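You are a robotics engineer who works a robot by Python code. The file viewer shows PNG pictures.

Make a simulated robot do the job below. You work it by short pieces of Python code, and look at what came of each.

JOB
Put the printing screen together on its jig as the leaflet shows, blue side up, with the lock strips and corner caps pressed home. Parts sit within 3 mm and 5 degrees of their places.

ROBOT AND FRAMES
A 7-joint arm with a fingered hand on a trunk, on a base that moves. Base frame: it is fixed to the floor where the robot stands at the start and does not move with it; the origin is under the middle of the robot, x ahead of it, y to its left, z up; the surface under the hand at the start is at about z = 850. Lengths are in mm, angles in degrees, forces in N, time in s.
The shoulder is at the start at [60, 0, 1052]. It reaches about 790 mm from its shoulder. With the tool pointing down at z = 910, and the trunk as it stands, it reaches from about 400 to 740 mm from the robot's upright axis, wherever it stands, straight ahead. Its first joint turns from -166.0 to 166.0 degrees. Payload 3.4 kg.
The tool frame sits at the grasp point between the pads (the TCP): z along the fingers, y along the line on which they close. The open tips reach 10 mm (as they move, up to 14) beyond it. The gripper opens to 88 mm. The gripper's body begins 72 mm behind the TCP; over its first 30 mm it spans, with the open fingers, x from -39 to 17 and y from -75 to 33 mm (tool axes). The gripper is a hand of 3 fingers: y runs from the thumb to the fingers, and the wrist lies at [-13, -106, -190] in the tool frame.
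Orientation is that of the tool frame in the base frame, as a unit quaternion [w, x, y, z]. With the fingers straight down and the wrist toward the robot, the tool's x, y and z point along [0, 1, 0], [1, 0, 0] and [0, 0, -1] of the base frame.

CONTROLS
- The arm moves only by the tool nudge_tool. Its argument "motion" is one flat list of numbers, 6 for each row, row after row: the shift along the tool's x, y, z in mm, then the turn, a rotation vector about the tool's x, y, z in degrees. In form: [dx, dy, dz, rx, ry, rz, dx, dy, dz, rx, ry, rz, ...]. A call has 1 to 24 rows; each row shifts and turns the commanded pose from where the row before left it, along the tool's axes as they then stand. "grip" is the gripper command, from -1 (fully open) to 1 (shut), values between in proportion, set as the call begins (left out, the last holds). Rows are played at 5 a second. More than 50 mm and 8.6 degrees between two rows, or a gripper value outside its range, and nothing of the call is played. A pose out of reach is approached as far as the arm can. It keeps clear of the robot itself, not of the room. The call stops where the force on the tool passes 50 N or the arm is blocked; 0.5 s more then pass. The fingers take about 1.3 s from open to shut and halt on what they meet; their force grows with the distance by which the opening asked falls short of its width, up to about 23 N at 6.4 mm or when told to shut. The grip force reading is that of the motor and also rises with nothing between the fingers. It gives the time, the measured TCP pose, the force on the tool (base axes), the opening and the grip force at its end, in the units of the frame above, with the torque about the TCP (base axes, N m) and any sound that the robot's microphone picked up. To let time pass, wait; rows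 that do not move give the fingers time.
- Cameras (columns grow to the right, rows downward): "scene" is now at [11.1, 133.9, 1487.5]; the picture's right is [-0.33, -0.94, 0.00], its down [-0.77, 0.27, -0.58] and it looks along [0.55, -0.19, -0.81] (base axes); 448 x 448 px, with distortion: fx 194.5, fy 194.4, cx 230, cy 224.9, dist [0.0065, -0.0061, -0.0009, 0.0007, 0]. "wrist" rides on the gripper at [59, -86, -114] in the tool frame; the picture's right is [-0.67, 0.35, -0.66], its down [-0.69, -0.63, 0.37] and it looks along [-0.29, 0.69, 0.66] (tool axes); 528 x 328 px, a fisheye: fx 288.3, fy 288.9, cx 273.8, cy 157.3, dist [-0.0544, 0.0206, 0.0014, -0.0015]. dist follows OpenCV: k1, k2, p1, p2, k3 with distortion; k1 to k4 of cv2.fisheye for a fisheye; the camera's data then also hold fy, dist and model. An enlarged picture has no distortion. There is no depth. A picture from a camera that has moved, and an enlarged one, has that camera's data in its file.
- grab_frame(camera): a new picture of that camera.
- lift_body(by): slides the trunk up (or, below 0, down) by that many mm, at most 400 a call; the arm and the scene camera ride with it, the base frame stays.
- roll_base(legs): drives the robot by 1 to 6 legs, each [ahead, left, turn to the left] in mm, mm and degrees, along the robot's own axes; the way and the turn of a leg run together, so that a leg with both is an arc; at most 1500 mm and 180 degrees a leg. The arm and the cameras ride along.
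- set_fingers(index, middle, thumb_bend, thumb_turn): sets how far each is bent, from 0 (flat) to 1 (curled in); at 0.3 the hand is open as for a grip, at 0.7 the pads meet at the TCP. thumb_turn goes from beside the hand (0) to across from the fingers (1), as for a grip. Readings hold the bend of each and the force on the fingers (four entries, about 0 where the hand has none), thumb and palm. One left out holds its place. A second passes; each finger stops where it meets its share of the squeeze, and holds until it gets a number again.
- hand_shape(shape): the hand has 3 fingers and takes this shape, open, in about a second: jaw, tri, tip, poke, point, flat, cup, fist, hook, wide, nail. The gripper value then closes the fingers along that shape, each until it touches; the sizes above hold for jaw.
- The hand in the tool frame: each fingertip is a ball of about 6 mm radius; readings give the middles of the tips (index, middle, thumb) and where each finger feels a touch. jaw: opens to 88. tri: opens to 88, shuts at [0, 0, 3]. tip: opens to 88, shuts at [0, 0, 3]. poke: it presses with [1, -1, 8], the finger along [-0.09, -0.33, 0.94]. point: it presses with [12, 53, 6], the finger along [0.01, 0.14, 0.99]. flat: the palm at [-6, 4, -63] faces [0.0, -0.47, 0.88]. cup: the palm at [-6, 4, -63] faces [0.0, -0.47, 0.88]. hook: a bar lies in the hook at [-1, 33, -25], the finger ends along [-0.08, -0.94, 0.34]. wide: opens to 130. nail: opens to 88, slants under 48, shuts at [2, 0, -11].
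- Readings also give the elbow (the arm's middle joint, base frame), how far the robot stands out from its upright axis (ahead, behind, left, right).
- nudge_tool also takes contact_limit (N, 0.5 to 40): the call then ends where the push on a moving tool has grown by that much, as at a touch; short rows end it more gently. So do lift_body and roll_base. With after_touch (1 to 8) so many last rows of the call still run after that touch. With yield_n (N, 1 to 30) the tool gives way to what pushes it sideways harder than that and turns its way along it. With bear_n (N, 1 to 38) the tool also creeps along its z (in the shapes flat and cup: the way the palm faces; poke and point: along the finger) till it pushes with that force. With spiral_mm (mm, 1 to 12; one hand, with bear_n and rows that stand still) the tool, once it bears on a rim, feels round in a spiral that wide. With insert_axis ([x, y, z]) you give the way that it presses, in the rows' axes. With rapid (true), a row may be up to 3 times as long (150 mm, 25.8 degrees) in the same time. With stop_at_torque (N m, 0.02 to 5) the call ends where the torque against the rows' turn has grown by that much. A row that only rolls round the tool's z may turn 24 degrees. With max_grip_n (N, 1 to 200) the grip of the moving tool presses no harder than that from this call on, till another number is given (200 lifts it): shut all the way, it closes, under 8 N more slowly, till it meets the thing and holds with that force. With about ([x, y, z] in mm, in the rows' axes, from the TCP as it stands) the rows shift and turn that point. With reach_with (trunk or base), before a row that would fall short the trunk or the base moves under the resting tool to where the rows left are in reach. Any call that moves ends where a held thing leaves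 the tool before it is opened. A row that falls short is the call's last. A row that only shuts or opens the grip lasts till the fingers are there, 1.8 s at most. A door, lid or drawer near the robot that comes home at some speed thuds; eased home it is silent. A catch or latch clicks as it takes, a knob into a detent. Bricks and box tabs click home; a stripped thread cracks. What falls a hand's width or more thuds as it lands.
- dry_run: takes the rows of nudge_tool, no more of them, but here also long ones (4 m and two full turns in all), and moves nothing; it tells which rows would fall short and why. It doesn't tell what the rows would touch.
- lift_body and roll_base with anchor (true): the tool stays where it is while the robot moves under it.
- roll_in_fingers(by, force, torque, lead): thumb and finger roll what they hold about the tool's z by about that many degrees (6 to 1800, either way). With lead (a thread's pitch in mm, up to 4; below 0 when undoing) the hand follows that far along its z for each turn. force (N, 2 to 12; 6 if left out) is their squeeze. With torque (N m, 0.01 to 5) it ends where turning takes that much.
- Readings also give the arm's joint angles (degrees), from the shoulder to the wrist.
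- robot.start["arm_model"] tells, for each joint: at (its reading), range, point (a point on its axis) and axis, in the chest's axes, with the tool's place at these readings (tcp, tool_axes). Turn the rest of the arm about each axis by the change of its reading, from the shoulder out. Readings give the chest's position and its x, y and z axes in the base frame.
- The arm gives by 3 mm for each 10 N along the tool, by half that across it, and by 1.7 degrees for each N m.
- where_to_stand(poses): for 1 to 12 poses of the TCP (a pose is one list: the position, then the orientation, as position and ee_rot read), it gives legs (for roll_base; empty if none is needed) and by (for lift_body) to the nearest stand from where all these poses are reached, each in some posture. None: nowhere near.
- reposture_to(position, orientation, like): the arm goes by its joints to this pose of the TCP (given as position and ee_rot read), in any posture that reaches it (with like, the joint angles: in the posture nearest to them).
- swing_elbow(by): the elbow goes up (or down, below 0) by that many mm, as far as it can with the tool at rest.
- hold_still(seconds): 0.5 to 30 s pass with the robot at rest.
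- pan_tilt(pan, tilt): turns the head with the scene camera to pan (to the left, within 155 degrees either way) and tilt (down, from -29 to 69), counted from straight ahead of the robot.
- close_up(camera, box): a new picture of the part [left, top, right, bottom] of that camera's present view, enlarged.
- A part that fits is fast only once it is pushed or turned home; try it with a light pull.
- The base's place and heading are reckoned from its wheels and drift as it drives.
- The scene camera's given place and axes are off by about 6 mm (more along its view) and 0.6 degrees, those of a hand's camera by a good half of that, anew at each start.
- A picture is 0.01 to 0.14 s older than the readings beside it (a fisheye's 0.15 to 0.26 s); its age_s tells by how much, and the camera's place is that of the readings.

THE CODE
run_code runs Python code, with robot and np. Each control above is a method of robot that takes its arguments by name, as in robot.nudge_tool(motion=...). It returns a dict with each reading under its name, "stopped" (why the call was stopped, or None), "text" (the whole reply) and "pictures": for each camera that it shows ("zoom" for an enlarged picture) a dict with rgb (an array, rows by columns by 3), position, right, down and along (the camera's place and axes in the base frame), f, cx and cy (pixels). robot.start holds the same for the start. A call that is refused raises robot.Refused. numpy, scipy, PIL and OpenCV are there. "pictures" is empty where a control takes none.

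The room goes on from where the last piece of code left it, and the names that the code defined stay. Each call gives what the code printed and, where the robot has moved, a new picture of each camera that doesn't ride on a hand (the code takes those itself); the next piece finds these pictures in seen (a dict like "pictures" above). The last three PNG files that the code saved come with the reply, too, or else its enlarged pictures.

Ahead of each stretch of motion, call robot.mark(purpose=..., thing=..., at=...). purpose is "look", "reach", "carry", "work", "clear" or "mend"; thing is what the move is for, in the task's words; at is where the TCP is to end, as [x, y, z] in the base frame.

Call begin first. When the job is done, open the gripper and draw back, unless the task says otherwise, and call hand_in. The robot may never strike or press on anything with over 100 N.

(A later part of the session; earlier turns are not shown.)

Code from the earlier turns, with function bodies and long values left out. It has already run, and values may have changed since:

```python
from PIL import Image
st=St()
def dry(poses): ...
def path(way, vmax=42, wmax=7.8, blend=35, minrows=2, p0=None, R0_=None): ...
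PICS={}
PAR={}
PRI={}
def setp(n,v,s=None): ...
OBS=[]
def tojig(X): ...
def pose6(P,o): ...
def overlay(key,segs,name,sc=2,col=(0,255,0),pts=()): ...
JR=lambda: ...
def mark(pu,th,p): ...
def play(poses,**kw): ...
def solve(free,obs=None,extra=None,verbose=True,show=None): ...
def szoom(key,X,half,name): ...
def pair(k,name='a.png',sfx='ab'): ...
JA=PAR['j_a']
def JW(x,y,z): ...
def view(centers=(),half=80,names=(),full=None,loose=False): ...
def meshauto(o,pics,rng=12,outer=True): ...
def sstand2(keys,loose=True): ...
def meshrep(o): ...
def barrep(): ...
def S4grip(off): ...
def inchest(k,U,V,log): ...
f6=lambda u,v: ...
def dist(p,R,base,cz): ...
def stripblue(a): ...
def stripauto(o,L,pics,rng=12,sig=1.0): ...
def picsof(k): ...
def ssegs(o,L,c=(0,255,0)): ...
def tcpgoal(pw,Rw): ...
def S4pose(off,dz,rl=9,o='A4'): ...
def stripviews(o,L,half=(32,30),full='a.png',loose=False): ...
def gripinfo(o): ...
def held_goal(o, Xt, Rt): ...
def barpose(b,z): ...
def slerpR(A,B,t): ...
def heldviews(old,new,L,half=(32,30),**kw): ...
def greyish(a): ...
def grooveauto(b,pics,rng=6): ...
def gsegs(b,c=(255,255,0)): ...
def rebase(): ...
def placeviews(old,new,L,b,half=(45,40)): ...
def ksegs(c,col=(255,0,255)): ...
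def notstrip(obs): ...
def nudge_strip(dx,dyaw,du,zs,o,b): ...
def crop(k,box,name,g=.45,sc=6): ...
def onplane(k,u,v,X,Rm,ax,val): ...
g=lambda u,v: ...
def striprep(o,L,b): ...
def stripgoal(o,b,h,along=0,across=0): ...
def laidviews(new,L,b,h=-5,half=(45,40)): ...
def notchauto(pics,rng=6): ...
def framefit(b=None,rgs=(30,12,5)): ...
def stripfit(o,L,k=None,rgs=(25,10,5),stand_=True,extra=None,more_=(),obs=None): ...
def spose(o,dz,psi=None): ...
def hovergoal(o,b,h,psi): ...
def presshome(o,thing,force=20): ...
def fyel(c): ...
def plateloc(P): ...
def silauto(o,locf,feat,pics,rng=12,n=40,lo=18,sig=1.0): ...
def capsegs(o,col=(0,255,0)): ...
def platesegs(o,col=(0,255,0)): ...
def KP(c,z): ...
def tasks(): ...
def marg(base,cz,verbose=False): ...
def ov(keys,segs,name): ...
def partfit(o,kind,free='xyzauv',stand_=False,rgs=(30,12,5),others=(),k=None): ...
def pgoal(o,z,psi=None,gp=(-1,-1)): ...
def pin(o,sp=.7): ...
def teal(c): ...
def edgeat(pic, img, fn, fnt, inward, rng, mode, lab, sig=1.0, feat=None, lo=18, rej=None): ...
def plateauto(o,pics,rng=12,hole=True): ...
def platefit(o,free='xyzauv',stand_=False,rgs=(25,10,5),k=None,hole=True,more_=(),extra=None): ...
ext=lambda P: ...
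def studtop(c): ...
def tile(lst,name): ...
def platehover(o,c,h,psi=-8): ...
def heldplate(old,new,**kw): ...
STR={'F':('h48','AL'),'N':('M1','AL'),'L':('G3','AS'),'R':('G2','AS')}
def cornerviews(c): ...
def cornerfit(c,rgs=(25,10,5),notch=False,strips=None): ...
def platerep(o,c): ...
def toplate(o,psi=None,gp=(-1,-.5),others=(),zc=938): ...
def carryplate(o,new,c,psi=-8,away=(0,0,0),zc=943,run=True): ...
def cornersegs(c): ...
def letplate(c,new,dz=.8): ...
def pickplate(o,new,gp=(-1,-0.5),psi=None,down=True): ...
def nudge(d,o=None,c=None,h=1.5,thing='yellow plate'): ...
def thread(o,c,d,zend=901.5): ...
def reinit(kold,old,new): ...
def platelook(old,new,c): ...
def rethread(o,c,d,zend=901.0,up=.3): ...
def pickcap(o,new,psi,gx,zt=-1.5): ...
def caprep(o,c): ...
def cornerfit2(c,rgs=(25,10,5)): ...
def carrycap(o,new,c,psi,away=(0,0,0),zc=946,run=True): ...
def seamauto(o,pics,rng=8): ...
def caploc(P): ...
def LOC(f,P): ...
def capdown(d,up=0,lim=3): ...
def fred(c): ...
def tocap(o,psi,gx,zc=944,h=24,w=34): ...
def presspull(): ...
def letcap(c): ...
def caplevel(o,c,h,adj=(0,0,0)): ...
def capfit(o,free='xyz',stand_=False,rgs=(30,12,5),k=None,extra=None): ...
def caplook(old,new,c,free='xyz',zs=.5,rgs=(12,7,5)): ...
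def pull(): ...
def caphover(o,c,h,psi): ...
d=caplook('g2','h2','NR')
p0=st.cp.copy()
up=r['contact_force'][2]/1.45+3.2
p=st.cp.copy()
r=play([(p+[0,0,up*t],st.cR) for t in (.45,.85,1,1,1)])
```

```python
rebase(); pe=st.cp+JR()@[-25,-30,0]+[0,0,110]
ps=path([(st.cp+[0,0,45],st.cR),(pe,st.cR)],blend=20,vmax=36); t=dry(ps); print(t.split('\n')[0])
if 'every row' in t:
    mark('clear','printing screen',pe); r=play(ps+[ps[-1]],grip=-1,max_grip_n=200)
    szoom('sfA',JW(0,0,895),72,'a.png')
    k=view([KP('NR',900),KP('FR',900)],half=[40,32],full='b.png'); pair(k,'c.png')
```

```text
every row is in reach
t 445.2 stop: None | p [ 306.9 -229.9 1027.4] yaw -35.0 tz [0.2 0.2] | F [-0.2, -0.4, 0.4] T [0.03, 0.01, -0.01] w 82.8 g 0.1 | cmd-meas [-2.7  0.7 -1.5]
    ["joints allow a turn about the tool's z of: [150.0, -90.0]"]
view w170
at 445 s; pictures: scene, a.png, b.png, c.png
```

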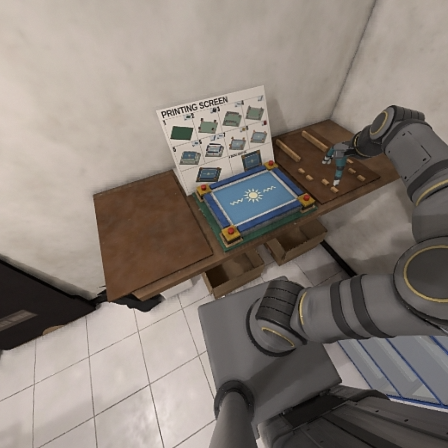

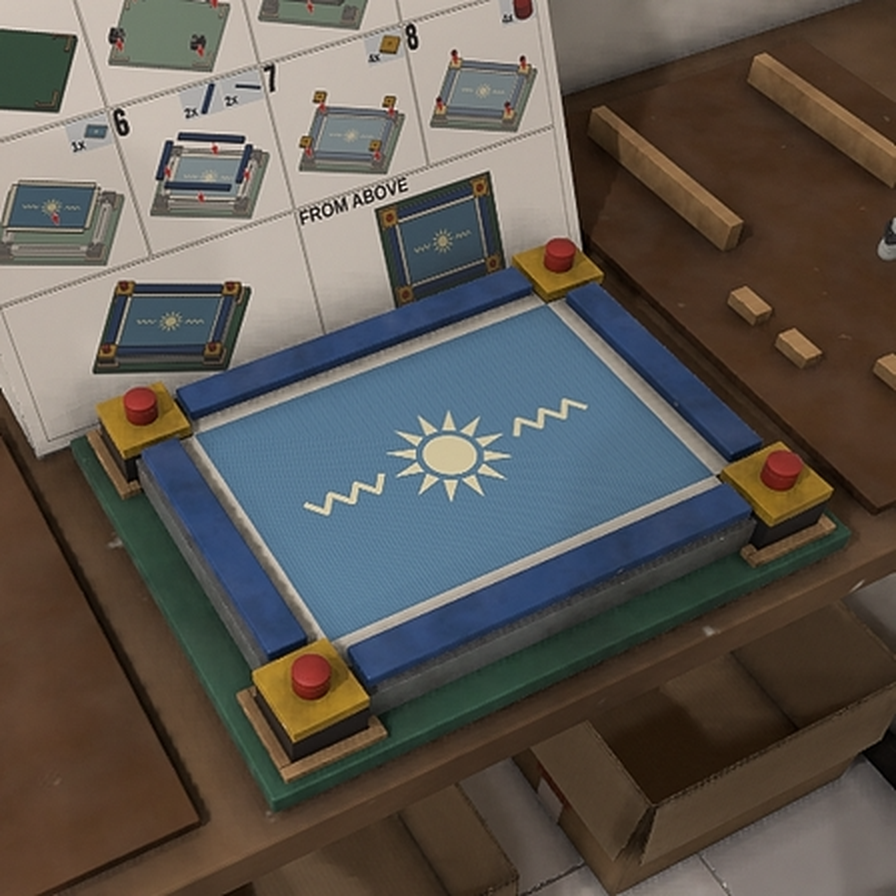

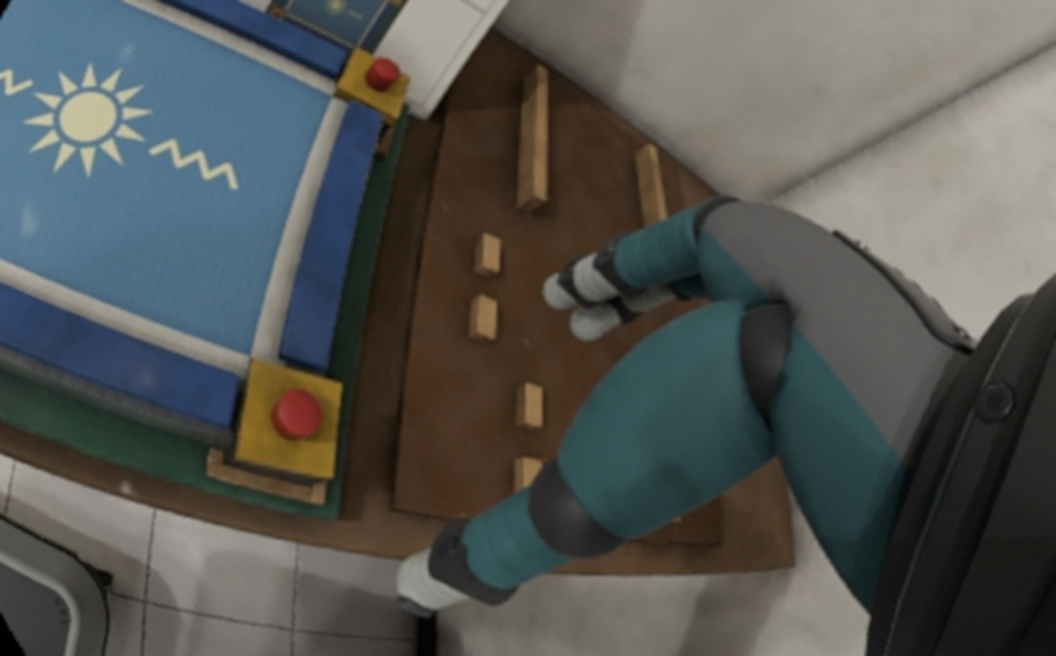

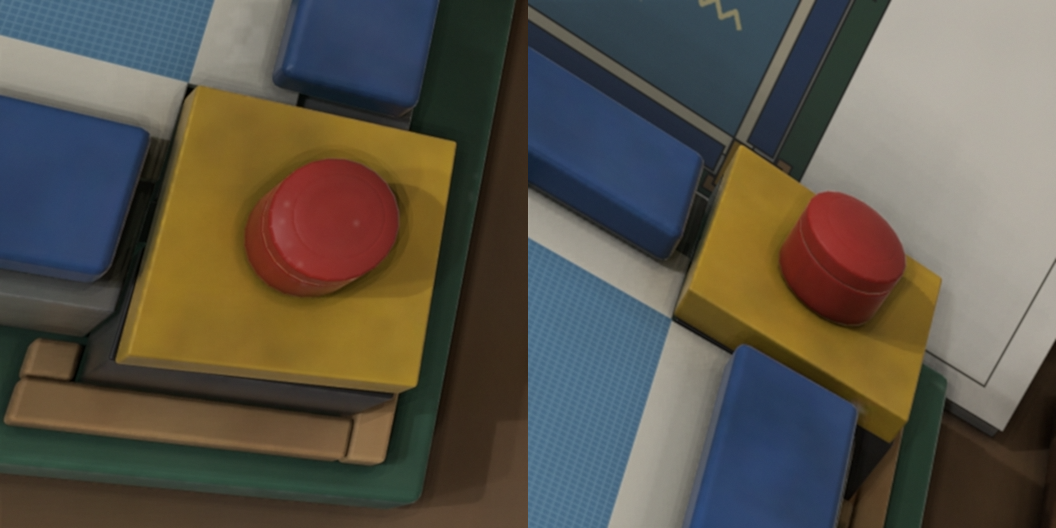

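```python
keys=[]
for c in ('FL','FR','NL','NR'):
    szoom('sf'+c,KP(c,900),17,'a.png'); keys.append('sf'+c)
for b in 'FNLR':
    szoom('sfs'+b,barpose(b,900)[0],36,'a.png'); keys.append('sfs'+b)
SS,es=sstand2(keys,loose=True)
for rg in (25,10,5):
    n=meshauto('m13',keys,rg,outer=False); m=[stripauto(*STR[b],keys,rg) for b in 'FNLR']
    solve(SS,[x for x in OBS if x[0] in keys],verbose=rg==5)
print(n,m)
for c in ('FL','FR','NL','NR'):
    P_,K_='P'+c,'K'+c
    for o in (P_,K_):
        for a in 'xy': setp(o+'_'+a,PAR['k'+c+'_'+a],.4)
        PRI[o+'_z']=(PAR[o+'_z'],3)
    PRI[P_+'_a']=(PAR[P_+'_a'],5)
    for rg in (12,6):
        plateauto(P_,['sf'+c],rg,hole=False); silauto(K_,caploc,fred,['sf'+c],rg)
        solve([P_+'_'+a for a in 'xyza']+[K_+'_'+a for a in 'xyz'],[x for x in OBS if x[0]=='sf'+c and x[5] in('auto'+P_,'auto'+K_)],verbose=False)
    print(c,'plate jig',tojig(pose6(PAR,P_)[0]).round(1),'yaw to jig %.1f'%((PAR[P_+'_a']-JA+45)%90-45),'| cap',tojig(pose6(PAR,K_)[0]).round(1),'gap cap-plate %.1f'%(PAR[K_+'_z']-PAR['CH']-PAR[P_+'_z']))
for b in 'FNLR':
    o,L=STR[b]; print(b,tojig(pose6(PAR,o)[0]).round(1),'yaw %.1f'%((PAR[o+'_a']-JA+45)%90-45))
print('mesh',tojig(pose6(PAR,'m13')[0]).round(1),'%.1f'%(PAR['m13_a']-JA))
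im=np.vstack([np.hstack([np.asarray(PICS['sf'+c]['rgb']).astype('uint8') for c in row]) for row in (('FL','FR'),('NL','NR'))]); Image.fromarray(im).save('a.png')
overlay('sfsN',sum([ssegs(*STR[b],(255,255,0)) for b in 'FNLR'],[]),'b.png'); overlay('sfsF',sum([ssegs(*STR[b],(255,255,0)) for b in 'FNLR'],[]),'c.png')
```

```text
es171_dx=-0.52(0.12), es171_dy=-2.63(0.10), es171_dz=0.49(0.17)
rms 0.45 [('sfFR', 'autoG2', [2.8, 0.0]), ('sfFR', 'autoG2', [3.0, 0.0]), ('sfFR', 'autoG2', [3.3, 0.0]), ('sfFR', 'autoG2', [3.3, 0.0]), ('sfsN', 'autoM1', [-3.6, 0.0])]
149 [98, 95, 80, 84]
FL plate jig [109.6 150.3 900.5] yaw to jig -0.0 | cap [109.7 150.1 914.4] gap cap-plate 0.1
FR plate jig [ 110.  -149.9  900. ] yaw to jig -1.7 | cap [ 109.9 -149.9  914.2] gap cap-plate 0.5
NL plate jig [-110.7  150.4  900.9] yaw to jig 2.2 | cap [-110.6  150.   914.5] gap cap-plate -0.1
NR plate jig [-110.3 -150.6  900.4] yaw to jig 2.0 | cap [-110.4 -150.5  914.2] gap cap-plate 0.1
F [110.2  -0.  900.7] yaw 0.5
N [-110.    -0.2  900.5] yaw -0.1
L [ -0.  150.  900.7] yaw 0.9
R [  -0.2 -151.2  900.2] yaw 0.5
mesh [  1.   -0.5 891.8] 0.1
at 445 s; pictures: a.png, b.png, c.png
```

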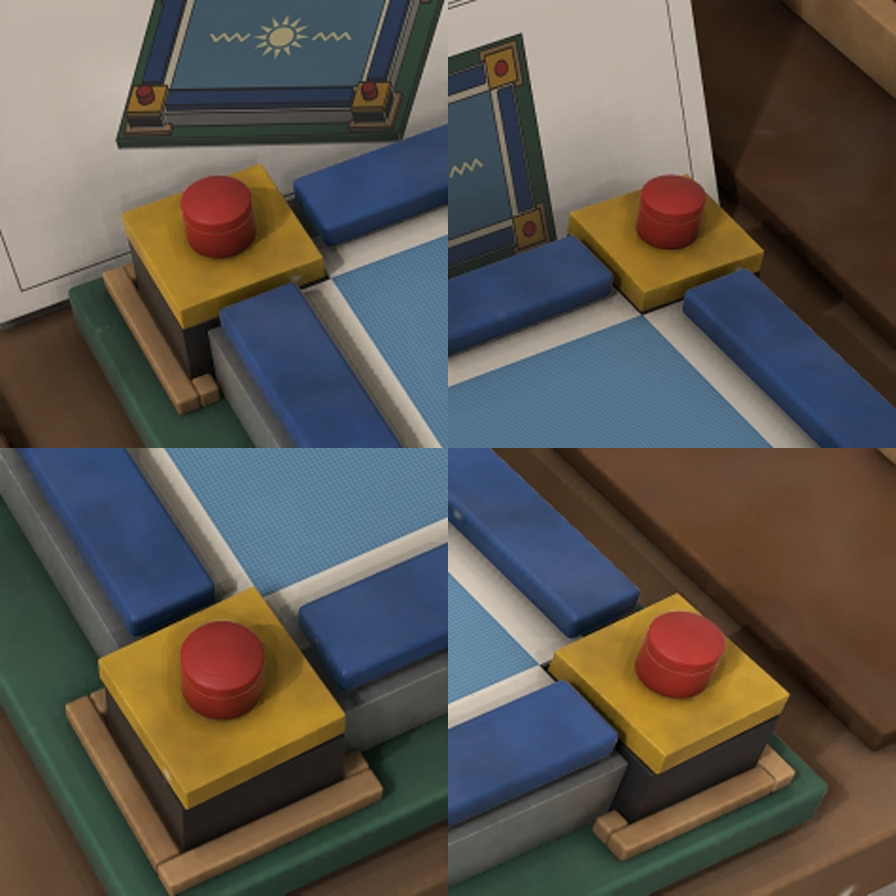

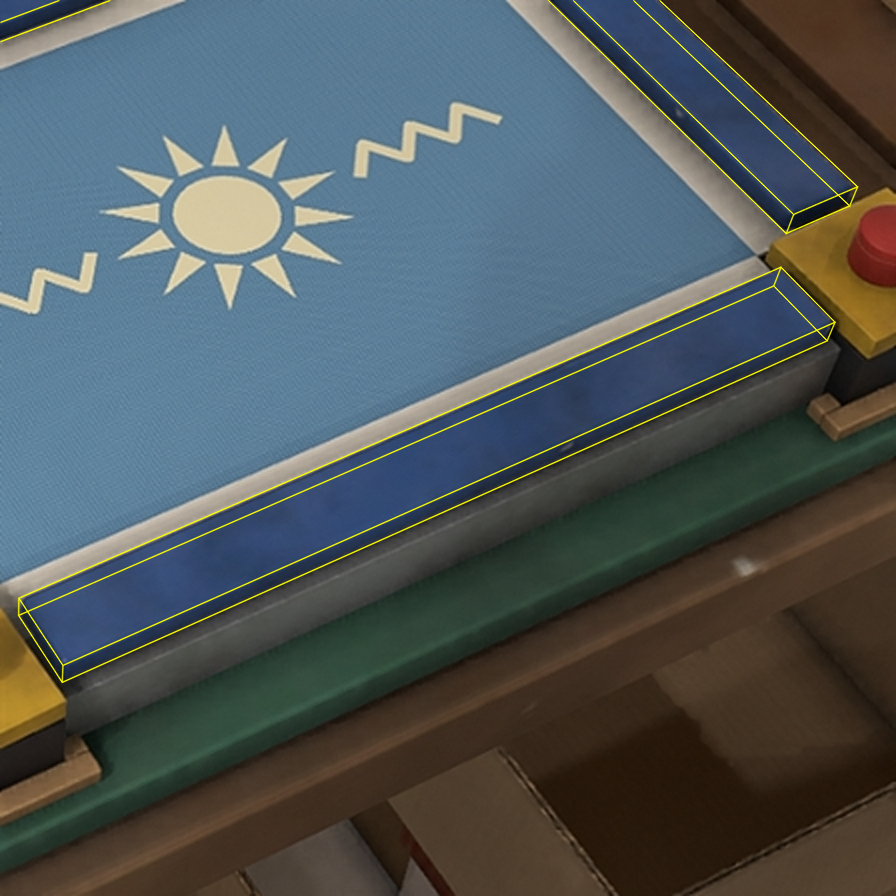

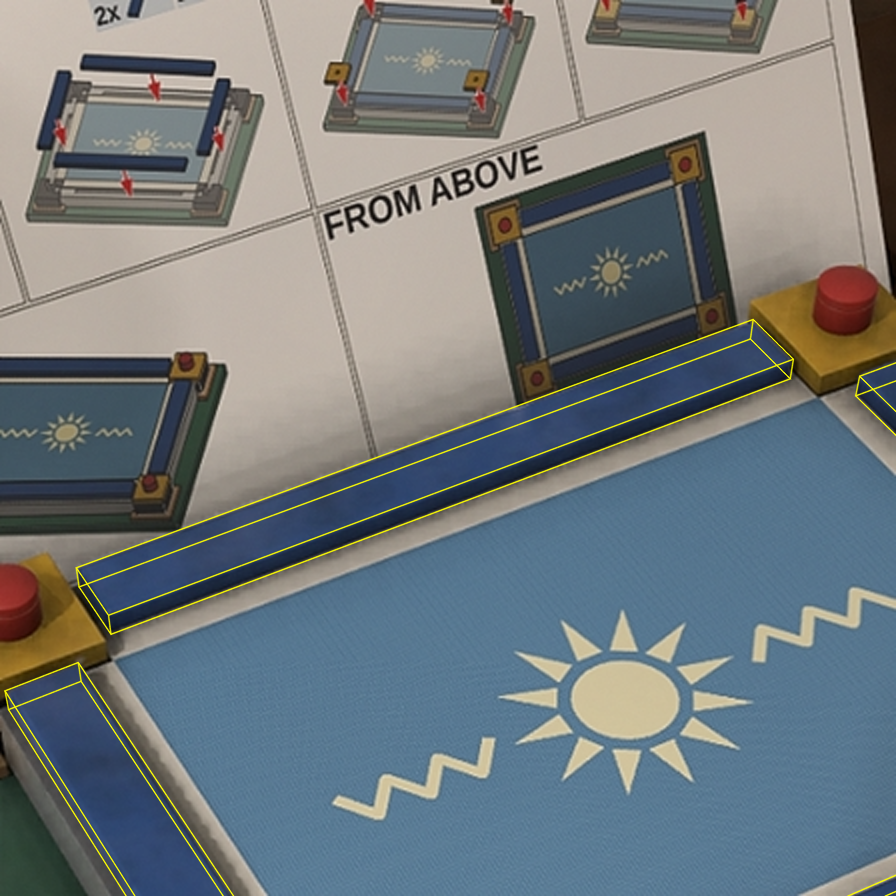

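Request:
hand_in()

```text
Handed in.
```

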